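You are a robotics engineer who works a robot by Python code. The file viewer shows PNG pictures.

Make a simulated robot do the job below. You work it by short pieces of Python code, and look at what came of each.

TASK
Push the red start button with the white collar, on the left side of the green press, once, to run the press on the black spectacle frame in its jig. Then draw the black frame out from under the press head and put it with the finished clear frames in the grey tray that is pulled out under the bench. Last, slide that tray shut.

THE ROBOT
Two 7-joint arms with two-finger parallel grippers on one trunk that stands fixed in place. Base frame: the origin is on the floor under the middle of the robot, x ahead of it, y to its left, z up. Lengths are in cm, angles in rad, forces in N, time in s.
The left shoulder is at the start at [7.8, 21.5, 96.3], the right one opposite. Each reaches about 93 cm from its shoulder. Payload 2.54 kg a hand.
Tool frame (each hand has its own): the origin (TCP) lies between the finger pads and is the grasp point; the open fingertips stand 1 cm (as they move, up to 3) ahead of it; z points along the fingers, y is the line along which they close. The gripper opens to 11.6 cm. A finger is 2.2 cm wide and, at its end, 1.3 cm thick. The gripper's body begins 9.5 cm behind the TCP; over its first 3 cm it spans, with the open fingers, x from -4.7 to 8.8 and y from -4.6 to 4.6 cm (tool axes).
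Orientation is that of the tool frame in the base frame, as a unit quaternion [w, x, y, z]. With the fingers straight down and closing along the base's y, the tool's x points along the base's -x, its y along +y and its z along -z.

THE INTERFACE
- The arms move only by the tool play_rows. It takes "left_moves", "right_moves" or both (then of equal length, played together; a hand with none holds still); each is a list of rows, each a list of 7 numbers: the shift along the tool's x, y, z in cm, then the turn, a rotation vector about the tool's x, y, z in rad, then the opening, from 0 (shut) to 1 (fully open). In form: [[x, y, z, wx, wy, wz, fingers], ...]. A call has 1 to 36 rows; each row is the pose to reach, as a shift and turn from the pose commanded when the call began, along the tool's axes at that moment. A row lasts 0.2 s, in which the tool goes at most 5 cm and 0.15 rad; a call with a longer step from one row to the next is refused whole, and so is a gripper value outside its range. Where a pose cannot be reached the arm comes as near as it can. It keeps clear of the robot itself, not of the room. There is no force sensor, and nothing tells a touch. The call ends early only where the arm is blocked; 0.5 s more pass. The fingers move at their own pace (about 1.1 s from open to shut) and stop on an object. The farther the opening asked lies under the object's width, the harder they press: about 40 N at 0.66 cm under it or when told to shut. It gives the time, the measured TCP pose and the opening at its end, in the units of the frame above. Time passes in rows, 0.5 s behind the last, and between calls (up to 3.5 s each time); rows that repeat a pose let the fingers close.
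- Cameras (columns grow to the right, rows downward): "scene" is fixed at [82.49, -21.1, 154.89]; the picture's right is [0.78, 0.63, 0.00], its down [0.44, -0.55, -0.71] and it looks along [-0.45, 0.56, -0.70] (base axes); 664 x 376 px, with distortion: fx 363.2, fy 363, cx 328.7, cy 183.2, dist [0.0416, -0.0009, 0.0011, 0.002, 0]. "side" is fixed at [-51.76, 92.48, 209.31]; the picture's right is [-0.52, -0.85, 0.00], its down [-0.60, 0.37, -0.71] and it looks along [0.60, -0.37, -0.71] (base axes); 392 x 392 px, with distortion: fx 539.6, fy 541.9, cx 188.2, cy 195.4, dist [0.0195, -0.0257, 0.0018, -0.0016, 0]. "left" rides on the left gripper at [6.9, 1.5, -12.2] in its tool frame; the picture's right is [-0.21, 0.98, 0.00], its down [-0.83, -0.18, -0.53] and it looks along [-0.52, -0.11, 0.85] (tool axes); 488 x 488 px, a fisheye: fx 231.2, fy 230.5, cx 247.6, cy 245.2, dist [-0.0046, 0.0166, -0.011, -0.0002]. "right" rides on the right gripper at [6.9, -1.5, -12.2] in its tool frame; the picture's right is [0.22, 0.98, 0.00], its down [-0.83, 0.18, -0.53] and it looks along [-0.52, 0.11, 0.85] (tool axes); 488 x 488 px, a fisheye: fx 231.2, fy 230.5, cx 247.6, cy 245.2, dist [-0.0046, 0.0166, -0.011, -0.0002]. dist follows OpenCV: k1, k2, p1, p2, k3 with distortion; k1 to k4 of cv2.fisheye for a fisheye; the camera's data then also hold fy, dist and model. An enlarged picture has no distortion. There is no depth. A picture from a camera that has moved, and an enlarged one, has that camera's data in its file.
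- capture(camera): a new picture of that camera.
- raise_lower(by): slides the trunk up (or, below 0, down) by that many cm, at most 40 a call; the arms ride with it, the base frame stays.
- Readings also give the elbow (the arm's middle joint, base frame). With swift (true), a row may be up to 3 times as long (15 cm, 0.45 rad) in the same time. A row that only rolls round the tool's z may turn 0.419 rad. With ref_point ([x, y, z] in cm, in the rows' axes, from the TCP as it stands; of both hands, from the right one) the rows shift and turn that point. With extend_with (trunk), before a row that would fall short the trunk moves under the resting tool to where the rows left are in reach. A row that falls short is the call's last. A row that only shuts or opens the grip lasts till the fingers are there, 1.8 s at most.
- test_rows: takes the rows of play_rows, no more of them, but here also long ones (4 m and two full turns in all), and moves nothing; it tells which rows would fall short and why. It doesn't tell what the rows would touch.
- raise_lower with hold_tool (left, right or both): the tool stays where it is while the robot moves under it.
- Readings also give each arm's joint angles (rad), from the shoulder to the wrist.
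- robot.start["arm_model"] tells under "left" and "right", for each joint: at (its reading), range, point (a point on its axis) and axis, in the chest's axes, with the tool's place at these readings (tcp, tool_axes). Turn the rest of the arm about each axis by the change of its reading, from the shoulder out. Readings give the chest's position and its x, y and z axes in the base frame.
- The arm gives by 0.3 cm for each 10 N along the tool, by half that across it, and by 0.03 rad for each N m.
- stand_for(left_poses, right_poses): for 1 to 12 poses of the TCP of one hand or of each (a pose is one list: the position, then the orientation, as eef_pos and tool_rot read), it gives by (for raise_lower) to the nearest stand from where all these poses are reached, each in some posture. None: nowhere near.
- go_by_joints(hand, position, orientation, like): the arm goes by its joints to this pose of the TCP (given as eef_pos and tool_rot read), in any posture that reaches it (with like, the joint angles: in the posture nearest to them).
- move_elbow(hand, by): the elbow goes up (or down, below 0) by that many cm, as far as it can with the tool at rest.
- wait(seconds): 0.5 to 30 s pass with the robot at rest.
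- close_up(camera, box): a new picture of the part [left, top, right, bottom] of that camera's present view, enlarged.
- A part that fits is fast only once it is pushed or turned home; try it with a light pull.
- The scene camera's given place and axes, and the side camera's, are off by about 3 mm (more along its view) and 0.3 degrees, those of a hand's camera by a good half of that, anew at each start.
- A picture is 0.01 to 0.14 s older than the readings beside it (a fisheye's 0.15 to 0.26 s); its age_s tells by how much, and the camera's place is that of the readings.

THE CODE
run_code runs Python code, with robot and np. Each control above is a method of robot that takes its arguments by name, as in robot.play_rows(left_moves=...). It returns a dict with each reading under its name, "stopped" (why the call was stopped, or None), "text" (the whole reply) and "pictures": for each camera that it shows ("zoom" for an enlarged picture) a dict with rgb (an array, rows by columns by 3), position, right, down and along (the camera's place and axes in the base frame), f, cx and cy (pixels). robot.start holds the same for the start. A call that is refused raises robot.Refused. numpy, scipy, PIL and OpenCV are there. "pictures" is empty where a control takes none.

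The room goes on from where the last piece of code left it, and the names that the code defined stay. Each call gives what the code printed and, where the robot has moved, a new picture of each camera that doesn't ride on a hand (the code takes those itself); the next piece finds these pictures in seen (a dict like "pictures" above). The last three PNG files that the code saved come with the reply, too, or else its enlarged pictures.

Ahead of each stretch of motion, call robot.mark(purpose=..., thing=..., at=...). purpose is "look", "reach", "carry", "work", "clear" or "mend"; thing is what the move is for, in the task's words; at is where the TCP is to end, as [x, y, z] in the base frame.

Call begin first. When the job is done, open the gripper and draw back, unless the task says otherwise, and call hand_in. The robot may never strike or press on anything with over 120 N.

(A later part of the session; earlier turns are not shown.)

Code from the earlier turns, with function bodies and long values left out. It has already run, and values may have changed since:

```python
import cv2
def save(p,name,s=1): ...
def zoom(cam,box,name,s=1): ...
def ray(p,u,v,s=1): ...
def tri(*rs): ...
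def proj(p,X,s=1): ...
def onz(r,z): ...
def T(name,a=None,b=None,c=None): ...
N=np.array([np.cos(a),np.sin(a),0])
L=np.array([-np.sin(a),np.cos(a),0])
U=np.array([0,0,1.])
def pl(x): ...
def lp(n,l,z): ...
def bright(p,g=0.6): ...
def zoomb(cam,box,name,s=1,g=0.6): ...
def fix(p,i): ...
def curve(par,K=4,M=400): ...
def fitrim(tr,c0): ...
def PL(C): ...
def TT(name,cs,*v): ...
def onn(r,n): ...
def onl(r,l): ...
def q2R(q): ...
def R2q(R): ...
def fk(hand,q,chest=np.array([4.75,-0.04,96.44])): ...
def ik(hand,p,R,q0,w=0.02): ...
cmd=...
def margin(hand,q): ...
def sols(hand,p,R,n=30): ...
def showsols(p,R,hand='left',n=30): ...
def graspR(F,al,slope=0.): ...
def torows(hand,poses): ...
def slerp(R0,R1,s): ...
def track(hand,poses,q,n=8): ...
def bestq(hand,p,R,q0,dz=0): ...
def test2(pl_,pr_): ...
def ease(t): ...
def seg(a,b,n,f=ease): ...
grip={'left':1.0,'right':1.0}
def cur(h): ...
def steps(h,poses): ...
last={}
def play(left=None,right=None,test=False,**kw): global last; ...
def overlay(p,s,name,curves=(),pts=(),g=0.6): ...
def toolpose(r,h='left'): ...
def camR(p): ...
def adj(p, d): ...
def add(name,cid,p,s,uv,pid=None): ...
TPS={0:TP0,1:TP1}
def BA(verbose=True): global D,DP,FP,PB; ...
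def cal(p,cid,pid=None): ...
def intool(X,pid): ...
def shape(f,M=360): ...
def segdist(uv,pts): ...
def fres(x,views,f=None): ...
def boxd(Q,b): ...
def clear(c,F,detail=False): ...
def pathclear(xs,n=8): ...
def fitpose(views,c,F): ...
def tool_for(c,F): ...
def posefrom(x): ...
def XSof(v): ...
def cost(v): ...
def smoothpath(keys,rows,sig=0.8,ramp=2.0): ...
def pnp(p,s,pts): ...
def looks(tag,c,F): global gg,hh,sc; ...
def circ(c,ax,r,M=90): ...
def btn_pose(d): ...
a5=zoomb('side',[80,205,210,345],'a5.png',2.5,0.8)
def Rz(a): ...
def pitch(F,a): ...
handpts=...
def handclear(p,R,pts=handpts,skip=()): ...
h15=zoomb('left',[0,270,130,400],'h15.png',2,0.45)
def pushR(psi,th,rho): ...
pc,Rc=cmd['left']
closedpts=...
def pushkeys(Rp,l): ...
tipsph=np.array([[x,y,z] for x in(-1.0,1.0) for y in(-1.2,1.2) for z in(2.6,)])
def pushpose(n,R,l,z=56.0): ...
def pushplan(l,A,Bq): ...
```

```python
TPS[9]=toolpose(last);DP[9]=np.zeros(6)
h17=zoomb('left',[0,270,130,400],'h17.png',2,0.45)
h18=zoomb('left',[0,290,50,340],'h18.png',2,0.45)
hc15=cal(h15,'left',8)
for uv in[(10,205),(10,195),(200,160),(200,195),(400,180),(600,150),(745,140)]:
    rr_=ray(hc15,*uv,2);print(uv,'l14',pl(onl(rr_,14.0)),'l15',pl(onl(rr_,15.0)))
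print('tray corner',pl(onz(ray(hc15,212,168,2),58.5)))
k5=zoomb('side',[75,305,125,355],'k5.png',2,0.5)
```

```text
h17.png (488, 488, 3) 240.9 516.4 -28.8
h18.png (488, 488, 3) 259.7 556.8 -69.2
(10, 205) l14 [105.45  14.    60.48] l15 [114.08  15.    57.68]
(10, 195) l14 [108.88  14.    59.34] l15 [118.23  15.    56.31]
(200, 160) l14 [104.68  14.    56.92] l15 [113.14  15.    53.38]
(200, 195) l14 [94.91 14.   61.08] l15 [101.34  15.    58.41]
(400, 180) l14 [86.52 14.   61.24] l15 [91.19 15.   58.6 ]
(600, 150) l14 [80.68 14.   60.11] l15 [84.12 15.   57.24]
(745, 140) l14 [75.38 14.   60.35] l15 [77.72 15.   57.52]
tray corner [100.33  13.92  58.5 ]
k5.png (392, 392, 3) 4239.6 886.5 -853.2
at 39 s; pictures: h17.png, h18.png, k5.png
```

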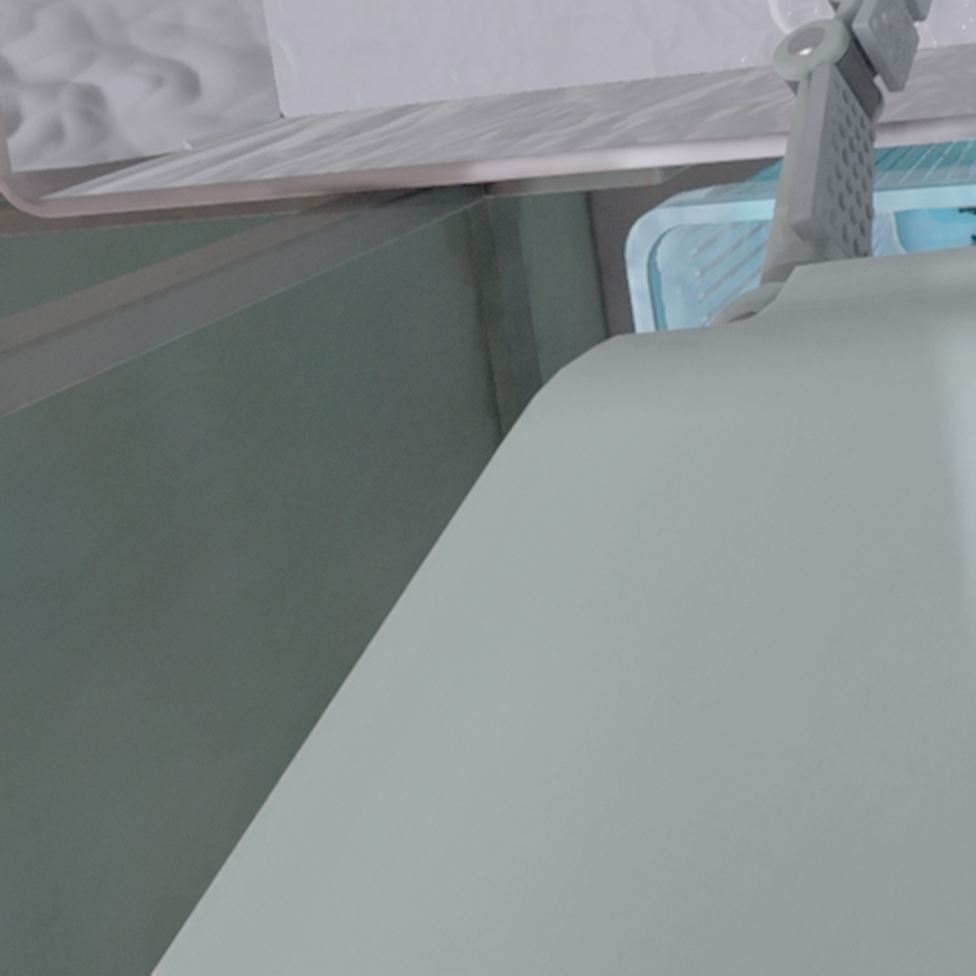

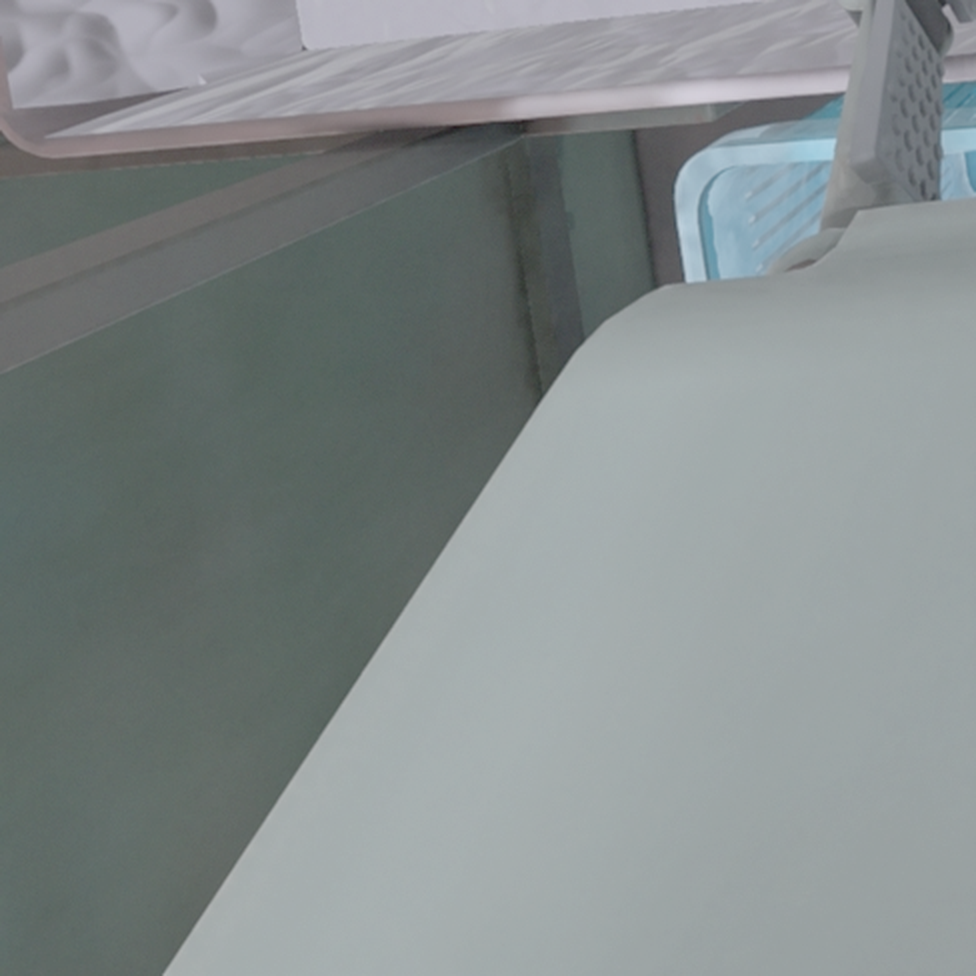

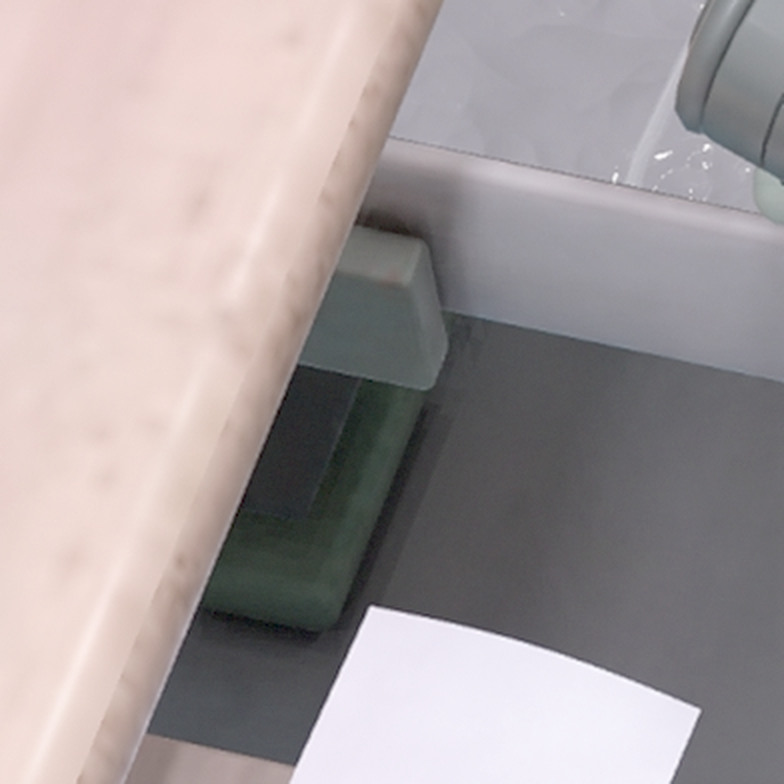

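```python
keys,at=pushplan(3,(36,55,-15),(36,24,-15))
rp=smoothpath(keys,[4,4,4,2],sig=0.6)
def fingpts(g):
    h=g*11.6/2
    return np.array([[x,s*(h+dy),z] for x in(-1.15,1.15) for s in(-1,1) for dy,z in((0,2.6),(1.3,2.6),(1.3,1.3),(2.05,0),(2.05,-2.5),(2.05,-5))]+list(handpts[-(54+8):]))
print([handclear(p,R,fingpts(g)) for p,R,g in rp])
print([handclear(*at(n)[:2],closedpts,('twF','twL','tfloor')) for n in(60,66,72,76,79,81)])
ok=robot.test_rows(left_moves=torows('left',rp+[at(n) for n in(60,63,66,70,74,78,81)]))['text'];print(ok)
if 'every row' in ok and min(handclear(p,R,fingpts(g))[1] for p,R,g in rp[3:])>0.8:
    robot.mark(purpose='reach',thing='grey tray, its front wall',at=[float(v) for v in at(58.3)[0]])
    r=play(rp)
    hh=robot.capture(camera='left')['pictures']['left'];save(bright(hh,0.8),'h19.png',2)
    pc,Rc=cmd['left']
    sc=robot.close_up(camera='scene',box=[290,185,430,275])['pictures']['zoom']
    overlay(cal(sc,'scene'),2,'s19.png',[],[pc+Rc@v for v in tipsph],g=1)
    gg=robot.close_up(camera='side',box=[110,250,210,350])['pictures']['zoom']
    overlay(cal(gg,'side'),2.5,'g19.png',[],[pc+Rc@v for v in tipsph],g=0.9)
```

```text
[('twF', 0.8), ('twF', 0.9), ('twF', 1.4), ('twF', 1.8), ('twF', 2.6), ('twF', 3.0), ('twF', 3.4), ('twF', 3.6), ('twF', 3.6), ('twF', 3.5), ('twF', 3.0), ('twF', 2.7), ('twF', 2.9), ('twF', 2.4), ('twF', 1.7), ('twF', 1.5)]
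[('paper', 14.2), ('bench', 10.9), ('bench', 7.1), ('bench', 4.8), ('bench', 2.6), ('bench', 1.8)]
every row is in reach
left max step [2.77 0.17] rows 16
Traceback (most recent call last):
  File "code56", line 11, in <module>
    r=play(rp)
  File "code18", line 24, in play
    r=robot.play_rows(**args,**kw);last=r
Refused: row 7 steps farther than a row can; nothing moved
at 39 s; pictures: scene, side
```

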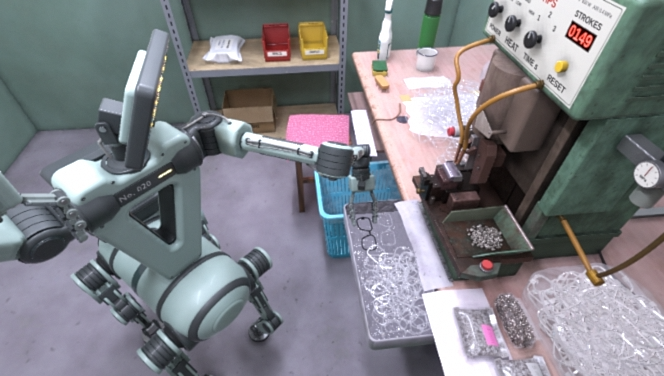

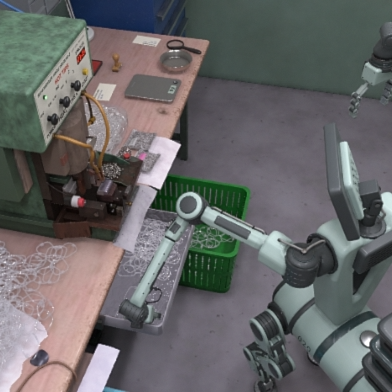

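```python
rp=smoothpath(keys,[4,6,4,2],sig=0.6)
robot.mark(purpose='reach',thing='grey tray, its front wall',at=[float(v) for v in at(58.3)[0]])
r=play(rp)
hh=robot.capture(camera='left')['pictures']['left'];save(bright(hh,0.8),'h19.png',2)
pc,Rc=cmd['left']
sc=robot.close_up(camera='scene',box=[290,185,430,275])['pictures']['zoom']
overlay(cal(sc,'scene'),2,'s19.png',[],[pc+Rc@v for v in tipsph],g=1)
gg=robot.close_up(camera='side',box=[110,250,210,350])['pictures']['zoom']
overlay(cal(gg,'side'),2.5,'g19.png',[],[pc+Rc@v for v in tipsph],g=0.9)
```

```text
left max step [1.89 0.11] rows 18
left at [53.91  4.09 57.62] err [-0.12 -0.05  0.04] rot err 0.001 width 0.0 q [1.751, 0.106, 2.503, 2.363, 2.599, 1.337, -2.416] elbow [42.43, 26.41, 101.38]
stopped None t 43.3 chest [4.76, -0.08, 96.5]
at 43 s; pictures: scene, side, h19.png, s19.png, g19.png
```

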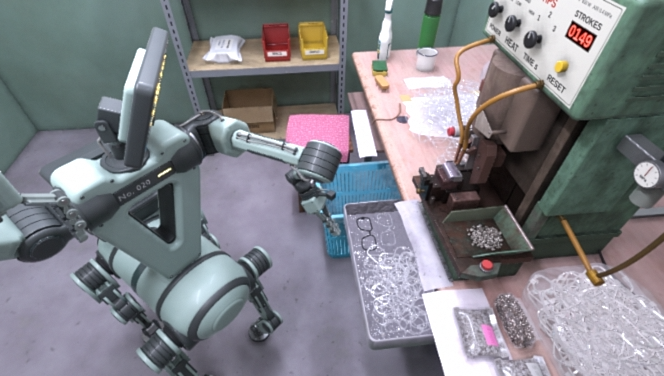

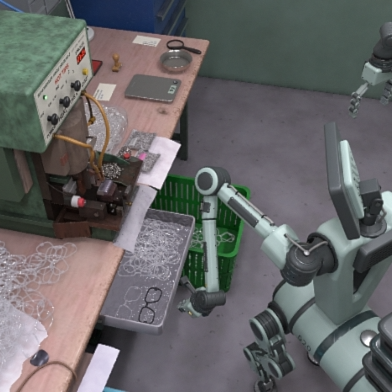

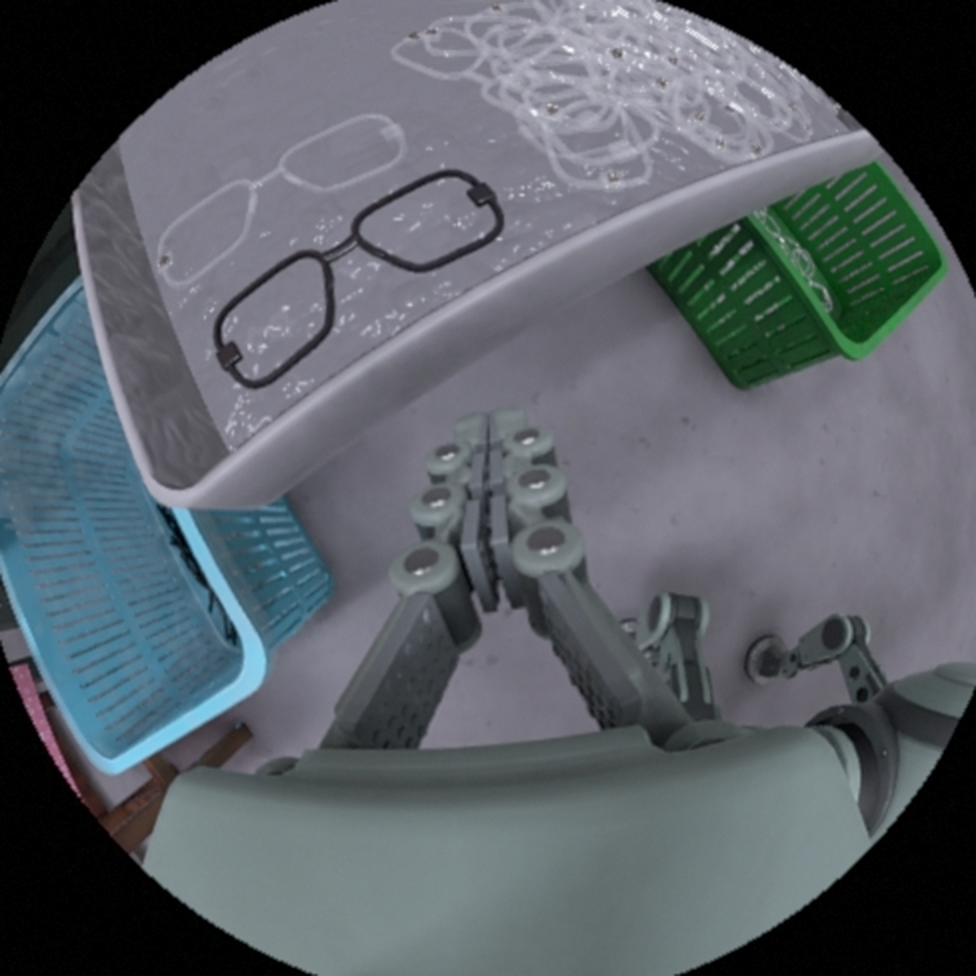

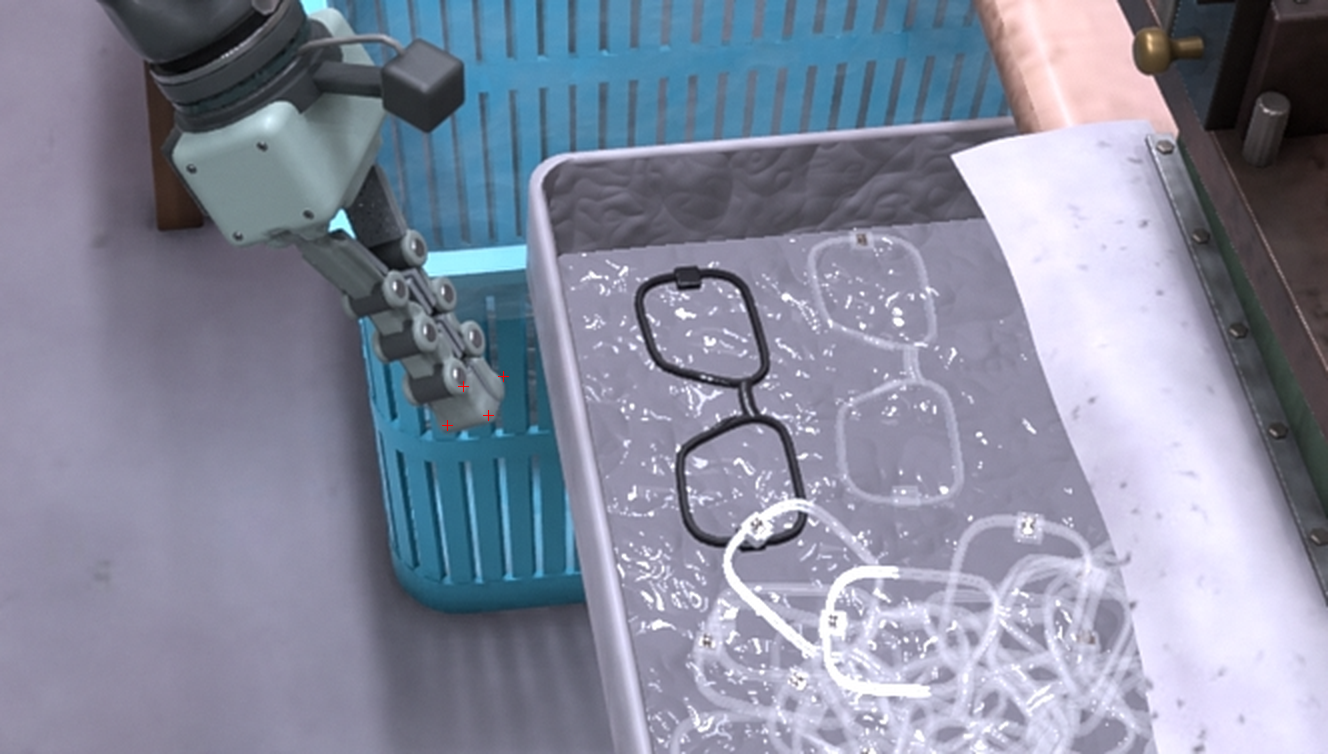

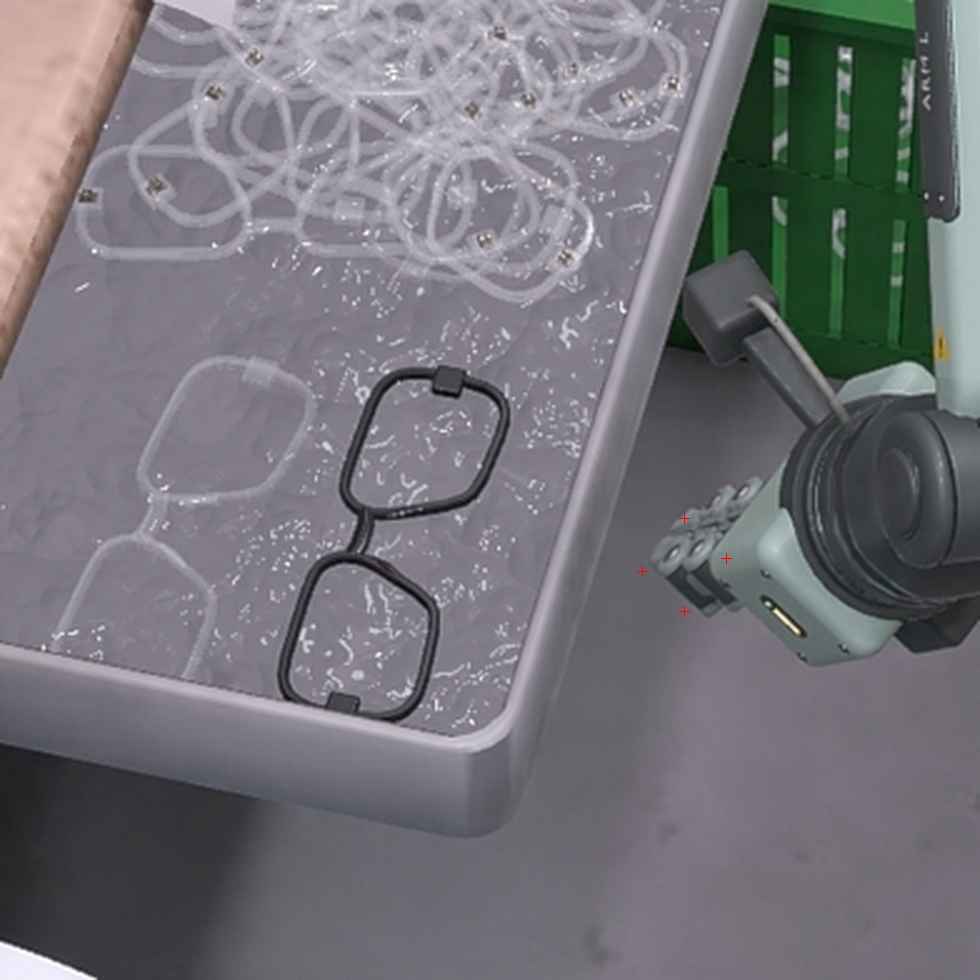

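```python
robot.mark(purpose='work',thing='grey tray, sliding it shut',at=[float(v) for v in at(78.8)[0]])
ns=[57.2,58.0,58.8,59.7,60.9,62.4,64.1,65.9,67.7,69.5,71.2,72.7,73.9,74.8,75.3,75.5]
r=play([at(n) for n in ns])
def traylook(tag):
    global hh,gg,sc
    hh=robot.capture(camera='left')['pictures']['left'];save(bright(hh,0.6),'h%s.png'%tag,2)
    sc=zoomb('scene',[330,175,470,300],'s%s.png'%tag,1.5,0.9)
    gg=zoomb('side',[80,270,160,350],'g%s.png'%tag,2.5,0.7)
traylook('20')
```

```text
left max step [1.76 0.05] rows 16
left at [72.51  4.44 56.15] err [-0.03  0.02 -0.07] rot err 0.0064 width 0.0 q [1.545, 0.391, 2.555, 1.782, 2.726, 1.548, -2.377] elbow [39.6, 35.77, 93.69]
stopped None t 47.0 chest [4.82, 0.08, 96.27]
s20.png (377, 664, 3) 1099.1 118.0 24.8
g20.png (392, 392, 3) 2648.7 529.6 -362.5
at 47 s; pictures: scene, side, h20.png, s20.png, g20.png
```

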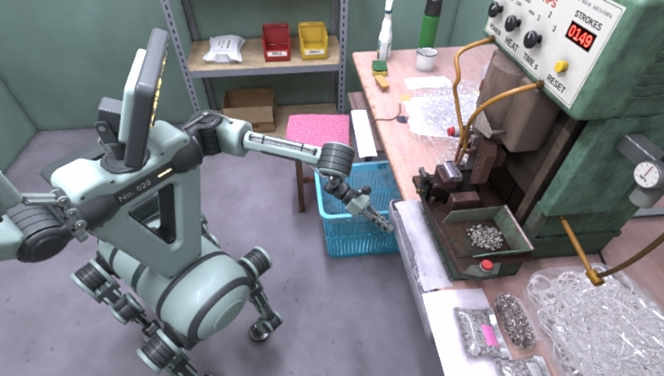

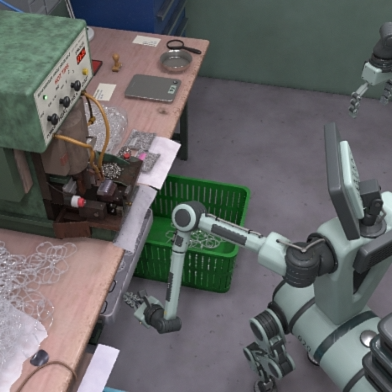

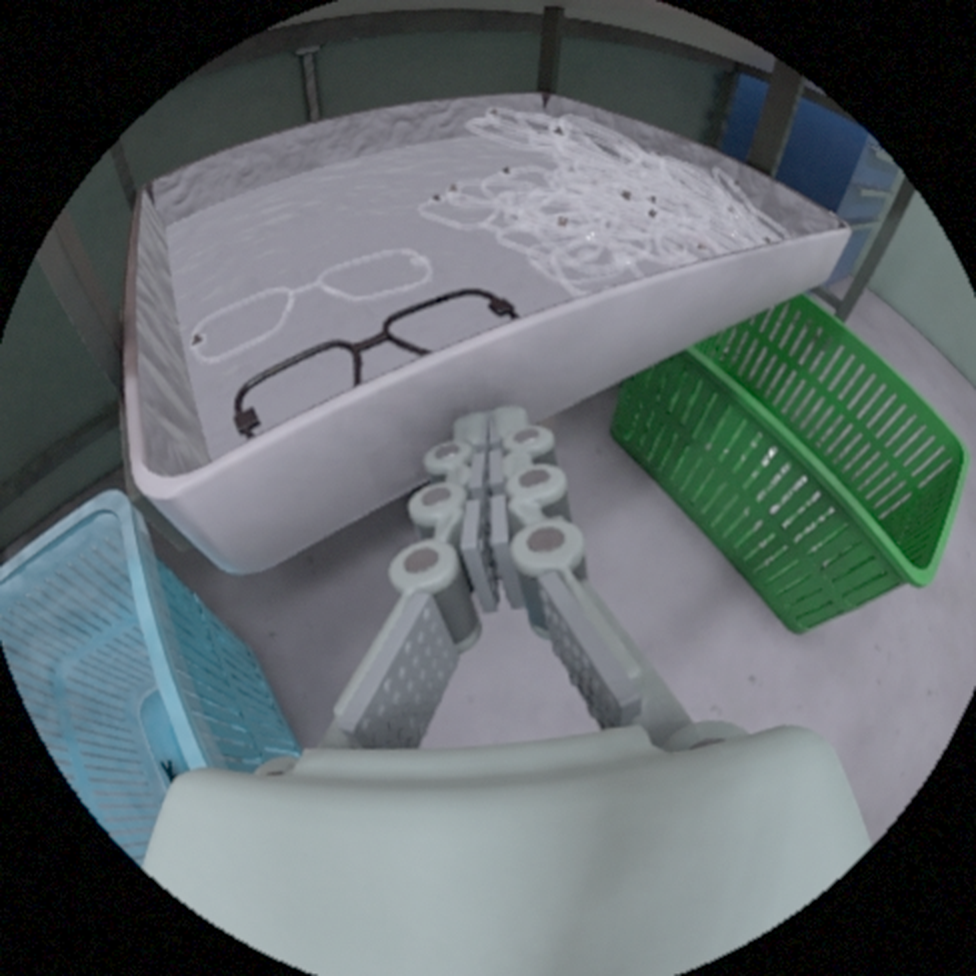

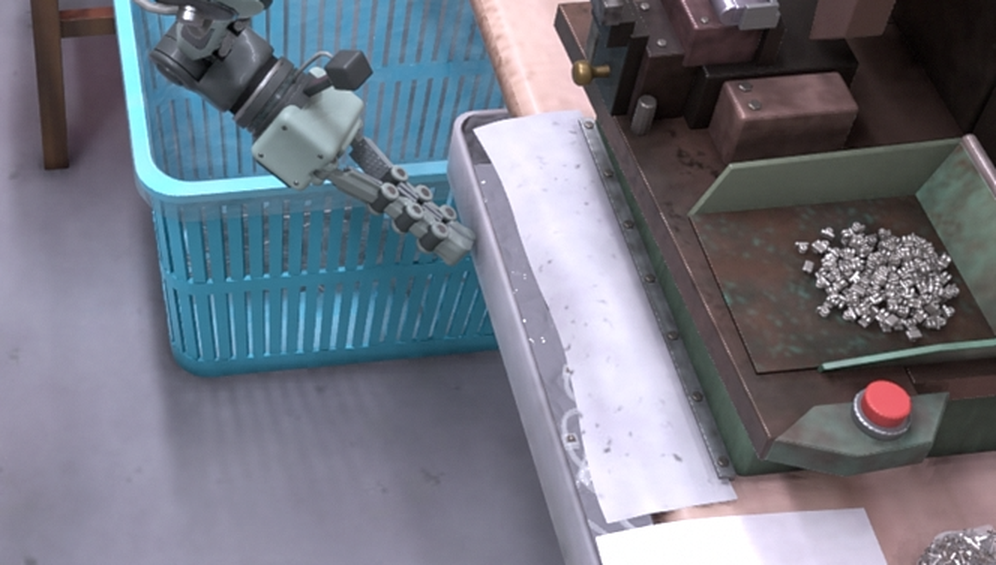

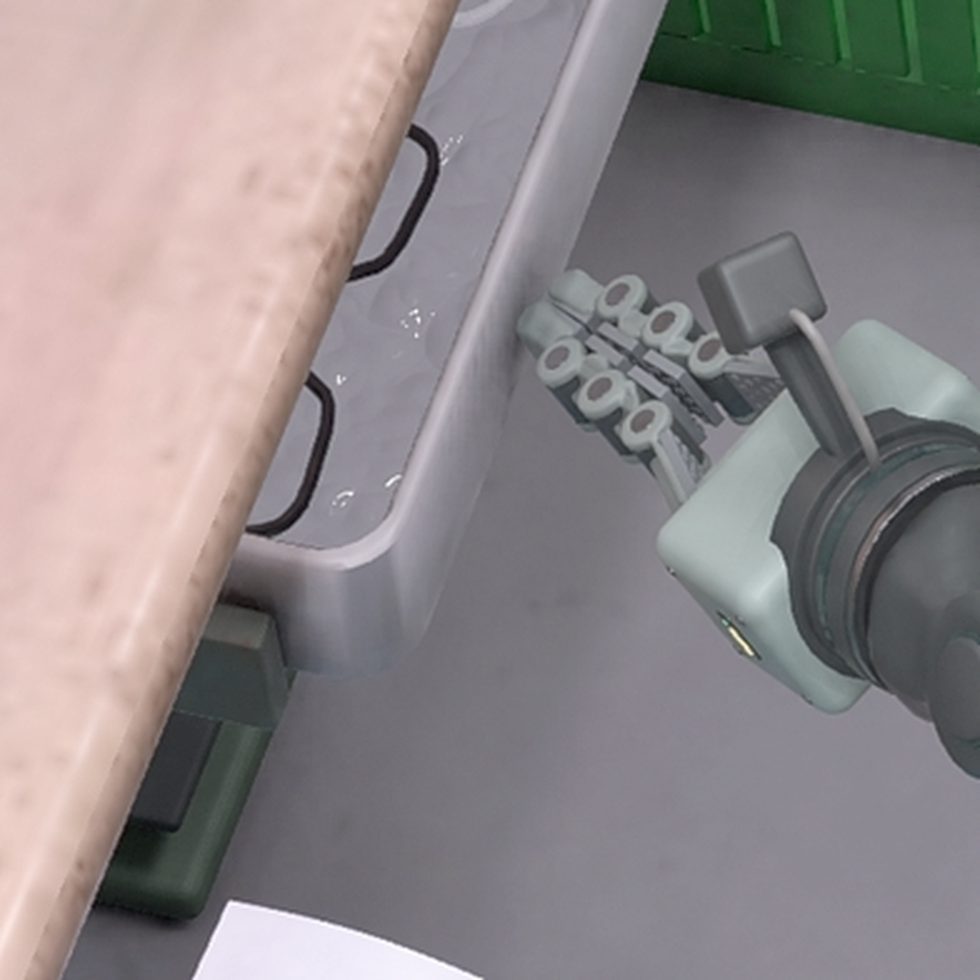

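```python
gs=cal(gg,'side');ss=cal(sc,'scene')
print('before: inner rim',pl(onz(ray(cal(a5,'side'),662,650,2.5),58.49)),' now',pl(onz(ray(gs,478,290,2.5),58.49)))
print('corner',pl(onz(ray(gs,372,556,2.5),58.49)),pl(onz(ray(ss,456,121,1.5),58.49)))
print('runner front top',pl(onl(ray(gs,262,650,2.5),15.0)),pl(onl(ray(gs,273,615,2.5),13.7)))
TPS[10]=toolpose(last);DP[10]=np.zeros(6)
k6=zoomb('left',[245,15,305,75],'k6.png',2,0.45)
k7=zoomb('left',[45,60,110,125],'k7.png',2,0.45)
```

```text
before: inner rim [59.01  2.28 58.49]  now [75.82  4.48 58.49]
corner [75.87 13.14 58.49] [75.73 12.81 58.49]
runner front top [78.58 15.   55.83] [78.79 13.7  55.44]
k6.png (488, 488, 3) 695.1 110.6 1119.8
k7.png (488, 488, 3) 330.0 707.6 707.6
at 47 s; pictures: k6.png, k7.png
```

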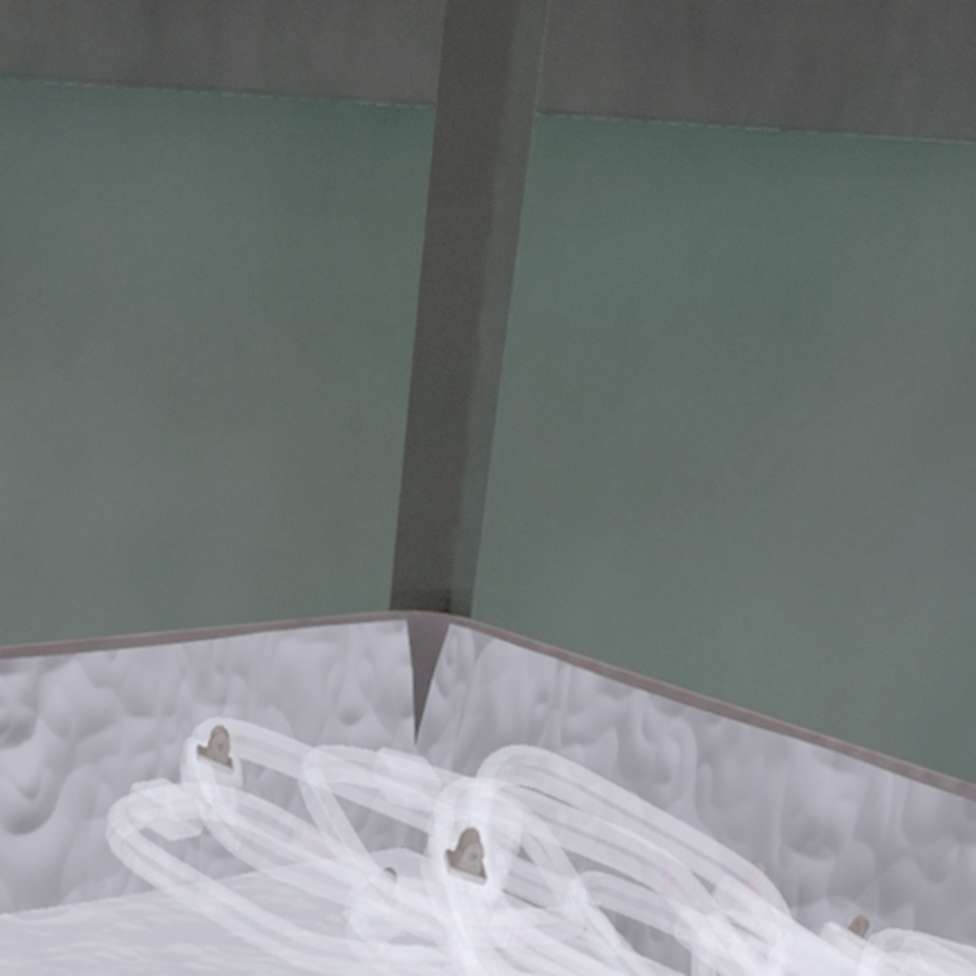

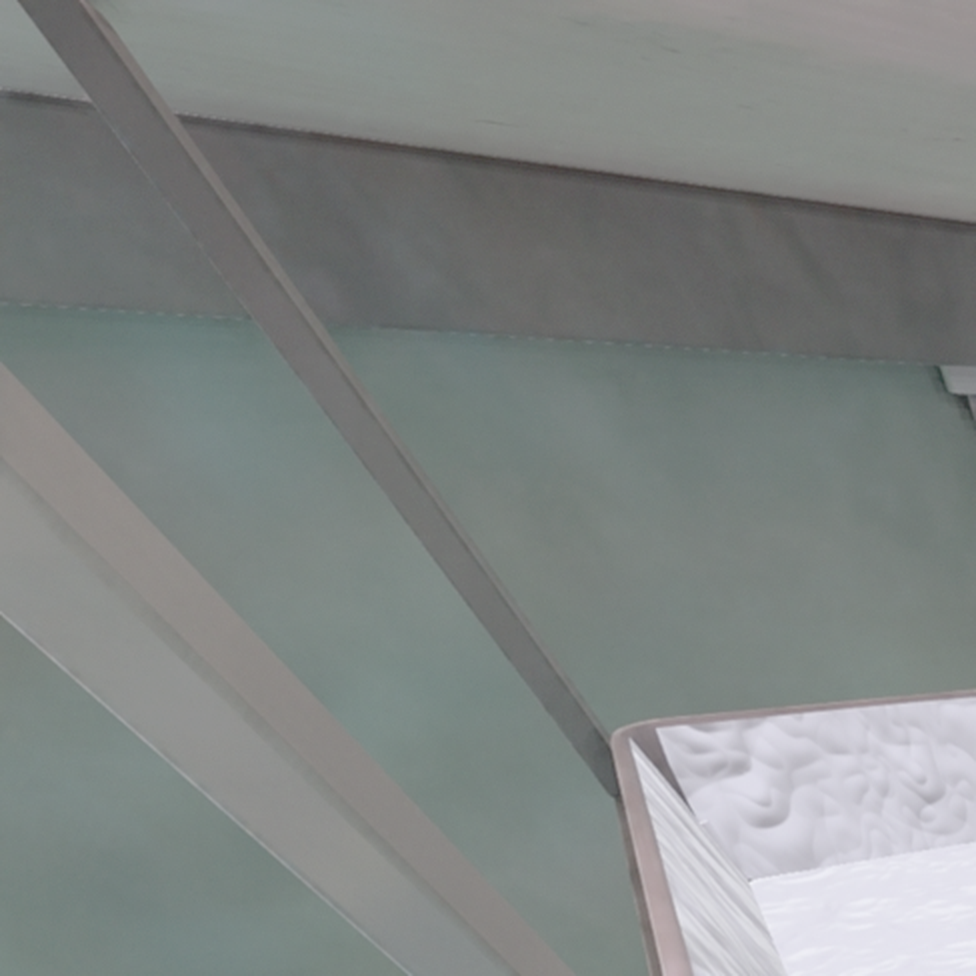

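```python
def rim_n():
    z=robot.close_up(camera='side',box=[80,270,160,350])['pictures']['zoom'];c=cal(z,'side')
    g=cv2.GaussianBlur(z['rgb'].astype(float).mean(2),(0,0),0.7)
    nn=np.arange(73,84,0.02);prof=[]
    for l in np.arange(6,11.1,0.5):
        uv=proj(c,np.array([lp(n,l,58.49) for n in nn])).astype(np.float32)
        prof.append(cv2.remap(g.astype(np.float32),uv[None,:,0],uv[None,:,1],cv2.INTER_LINEAR)[0])
    return nn,np.mean(prof,0)
nn,ref=rim_n()
i0=np.searchsorted(nn,74.3);i1=np.searchsorted(nn,76.2);tpl=ref[i0:i1]
def moved():
    nn,p=rim_n()
    sc_=[np.corrcoef(tpl,p[i0+k:i1+k])[0,1] for k in range(-10,len(nn)-i1)]
    k=int(np.argmax(sc_));return (k-10)*0.02,sc_[k]
n=75.5;prev=0
for i in range(4):
    r=play([at(n+0.5),at(n+1.0)]);n+=1.0
    lag=(cmd['left'][0]-np.array(r['left_eef_pos']))@N
    d,s_=moved();print('tip',n,'lag',round(lag,2),'tray moved',round(d,2),round(s_,3))
    if r['stopped'] or lag>0.27 or d-prev<0.72: break
    prev=d
traylook('21')
```

```text
left max step [0.5  0.01] rows 2
left at [72.64  4.39 56.09] err [-0.89 -0.03 -0.09] rot err 0.0108 width 0.0 q [1.534, 0.398, 2.56, 1.765, 2.726, 1.557, -2.375] elbow [39.5, 36.08, 93.68]
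stopped None t 47.6 chest [4.75, -0.11, 96.36]
tip 76.5 lag 0.89 tray moved 0.16 1.0
s21.png (377, 664, 3) 1099.1 118.0 24.8
g21.png (392, 392, 3) 2648.7 529.6 -362.5
at 48 s; pictures: scene, side, h21.png, s21.png, g21.png
```

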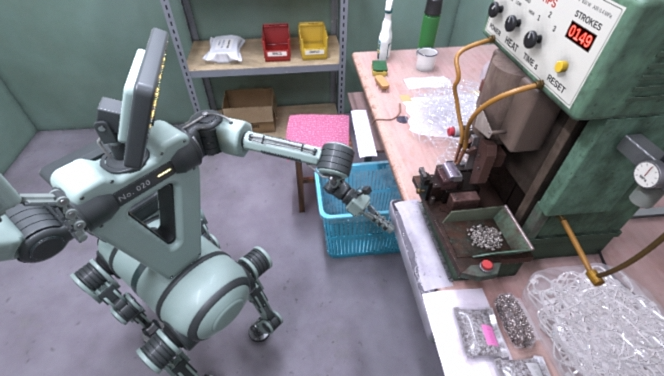

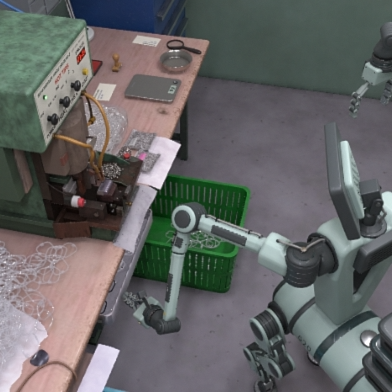

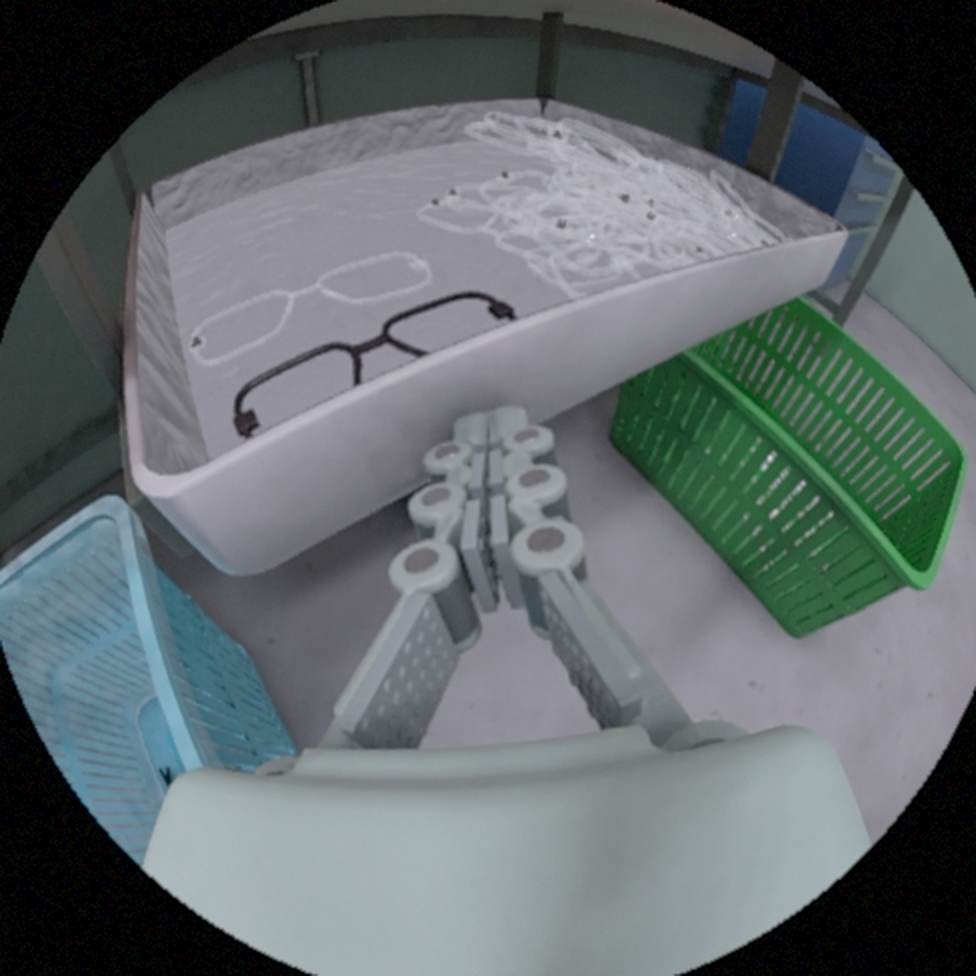

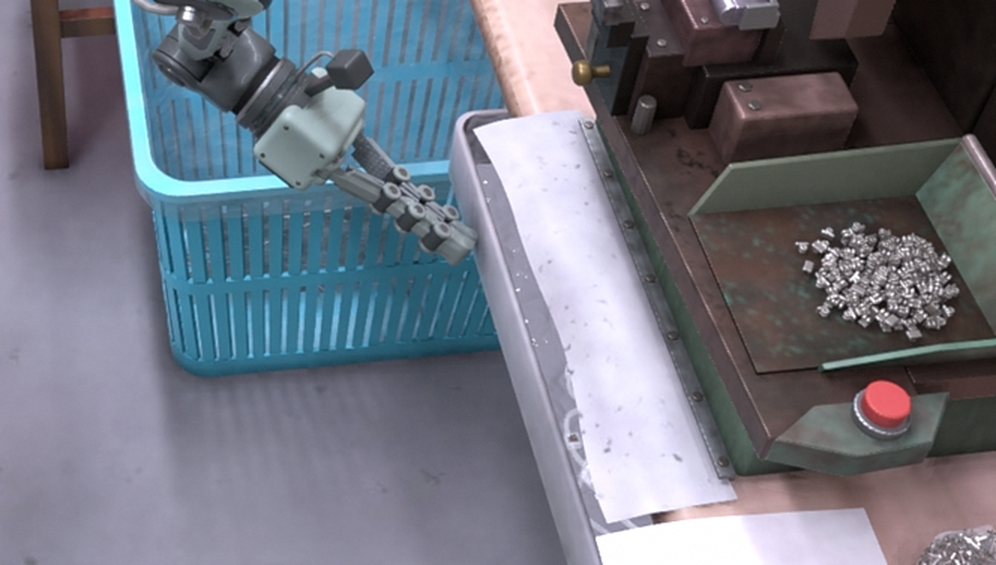

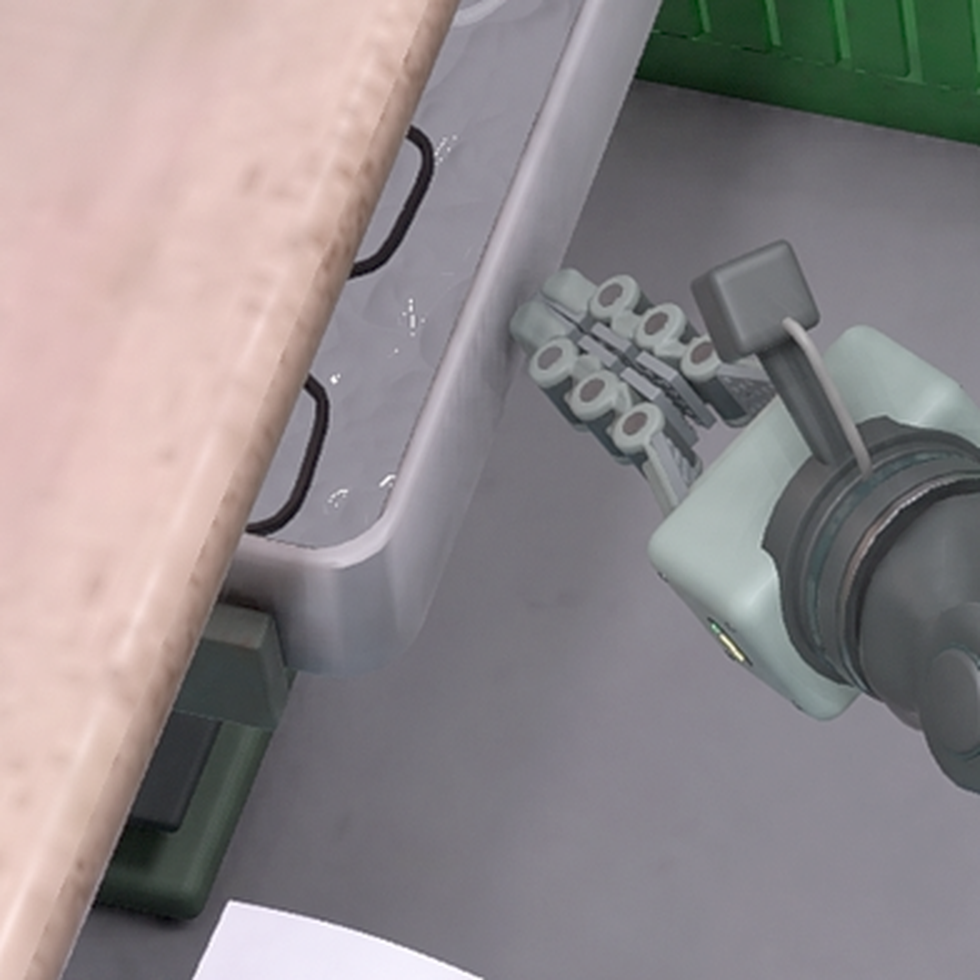

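```python
r=robot.wait(seconds=0.5)
print('lag',(cmd['left'][0]-np.array(r['left_eef_pos']))@N,'tray',moved(),r['left_joint angles'],r['chest position'],r['time_s'])
hk=cal(k7,'left',10)
print('back hanger foot',pl(onl(ray(hk,612,790,2),14.0)),'tray back corner',pl(onz(ray(hk,622,730,2),58.5)))
```

```text
lag 0.8882450250875806 tray (0.16, np.float64(0.9998360935038301)) [1.534, 0.398, 2.56, 1.765, 2.728, 1.557, -2.377] [4.75, -0.1, 96.36] 48.1
back hanger foot [104.19  14.    59.72] tray back corner [118.11  13.99  58.5 ]
at 48 s; pictures: scene, side, 218_zoom.png
```

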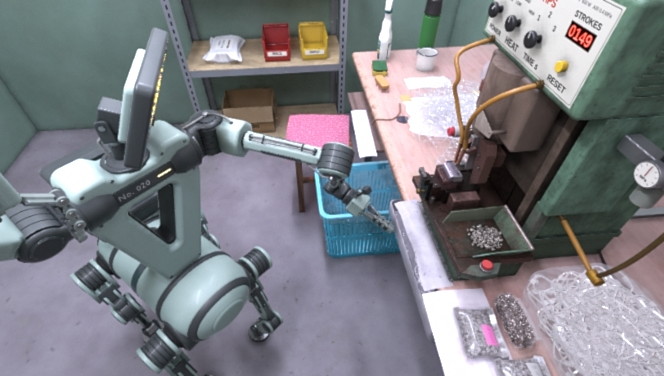

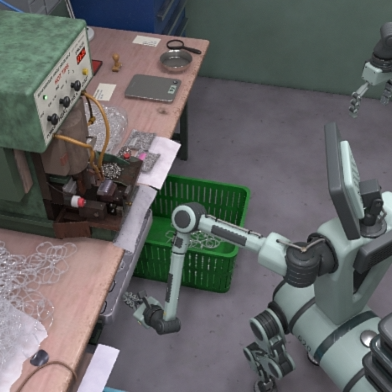

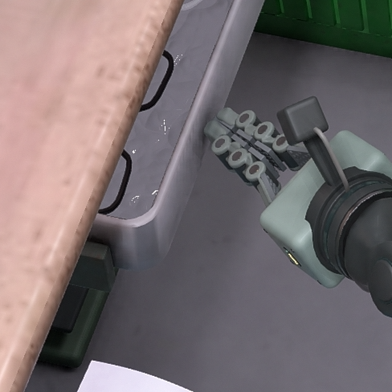

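```python
p1,R1,_=at(72);p2,R2,_=at(62)
keys=[cur('left'),(p1+0.5*U,R1,0.),(p2+9*U+2*L,R2,1.0)]
bp=smoothpath(keys,[3,7],sig=0.7)
print([handclear(p,R,fingpts(g),('twF','twL','tfloor')) for p,R,g in bp])
robot.mark(purpose='clear',thing='grey tray',at=[float(v) for v in keys[-1][0]])
r=play(bp)
if r:
    print('tray',moved())
    hh=robot.capture(camera='left')['pictures']['left'];save(bright(hh,0.7),'h22.png',2)
    gg=zoomb('side',[40,150,200,350],'g22.png',2.5,0.8)
    sc=zoomb('scene',[340,0,664,300],'s22.png',2,0.9)
```

```text
[('bench', 4.5), ('bench', 5.1), ('bench', 6.0), ('bench', 7.0), ('bench', 7.9), ('bench', 8.9), ('bench', 9.8), ('bench', 10.7), ('bench', 11.1), ('bench', 11.2), ('bench', 11.5), ('bench', 11.6)]
left max step [1.94 0.04] rows 12
left at [59.33  6.34 66.23] err [-0.04  0.1  -0.06] rot err 0.0059 width 11.56 q [1.885, 0.087, 2.217, 2.388, 2.382, 1.452, -2.272] elbow [41.12, 25.94, 105.71]
stopped None t 51.0 chest [4.87, 0.04, 95.97]
tray (0.14, np.float64(0.975950224223765))
g22.png (392, 392, 3) 1064.3 330.0 89.1
s22.png (377, 664, 3) 459.2 235.2 229.6
at 51 s; pictures: scene, side, h22.png, g22.png, s22.png
```

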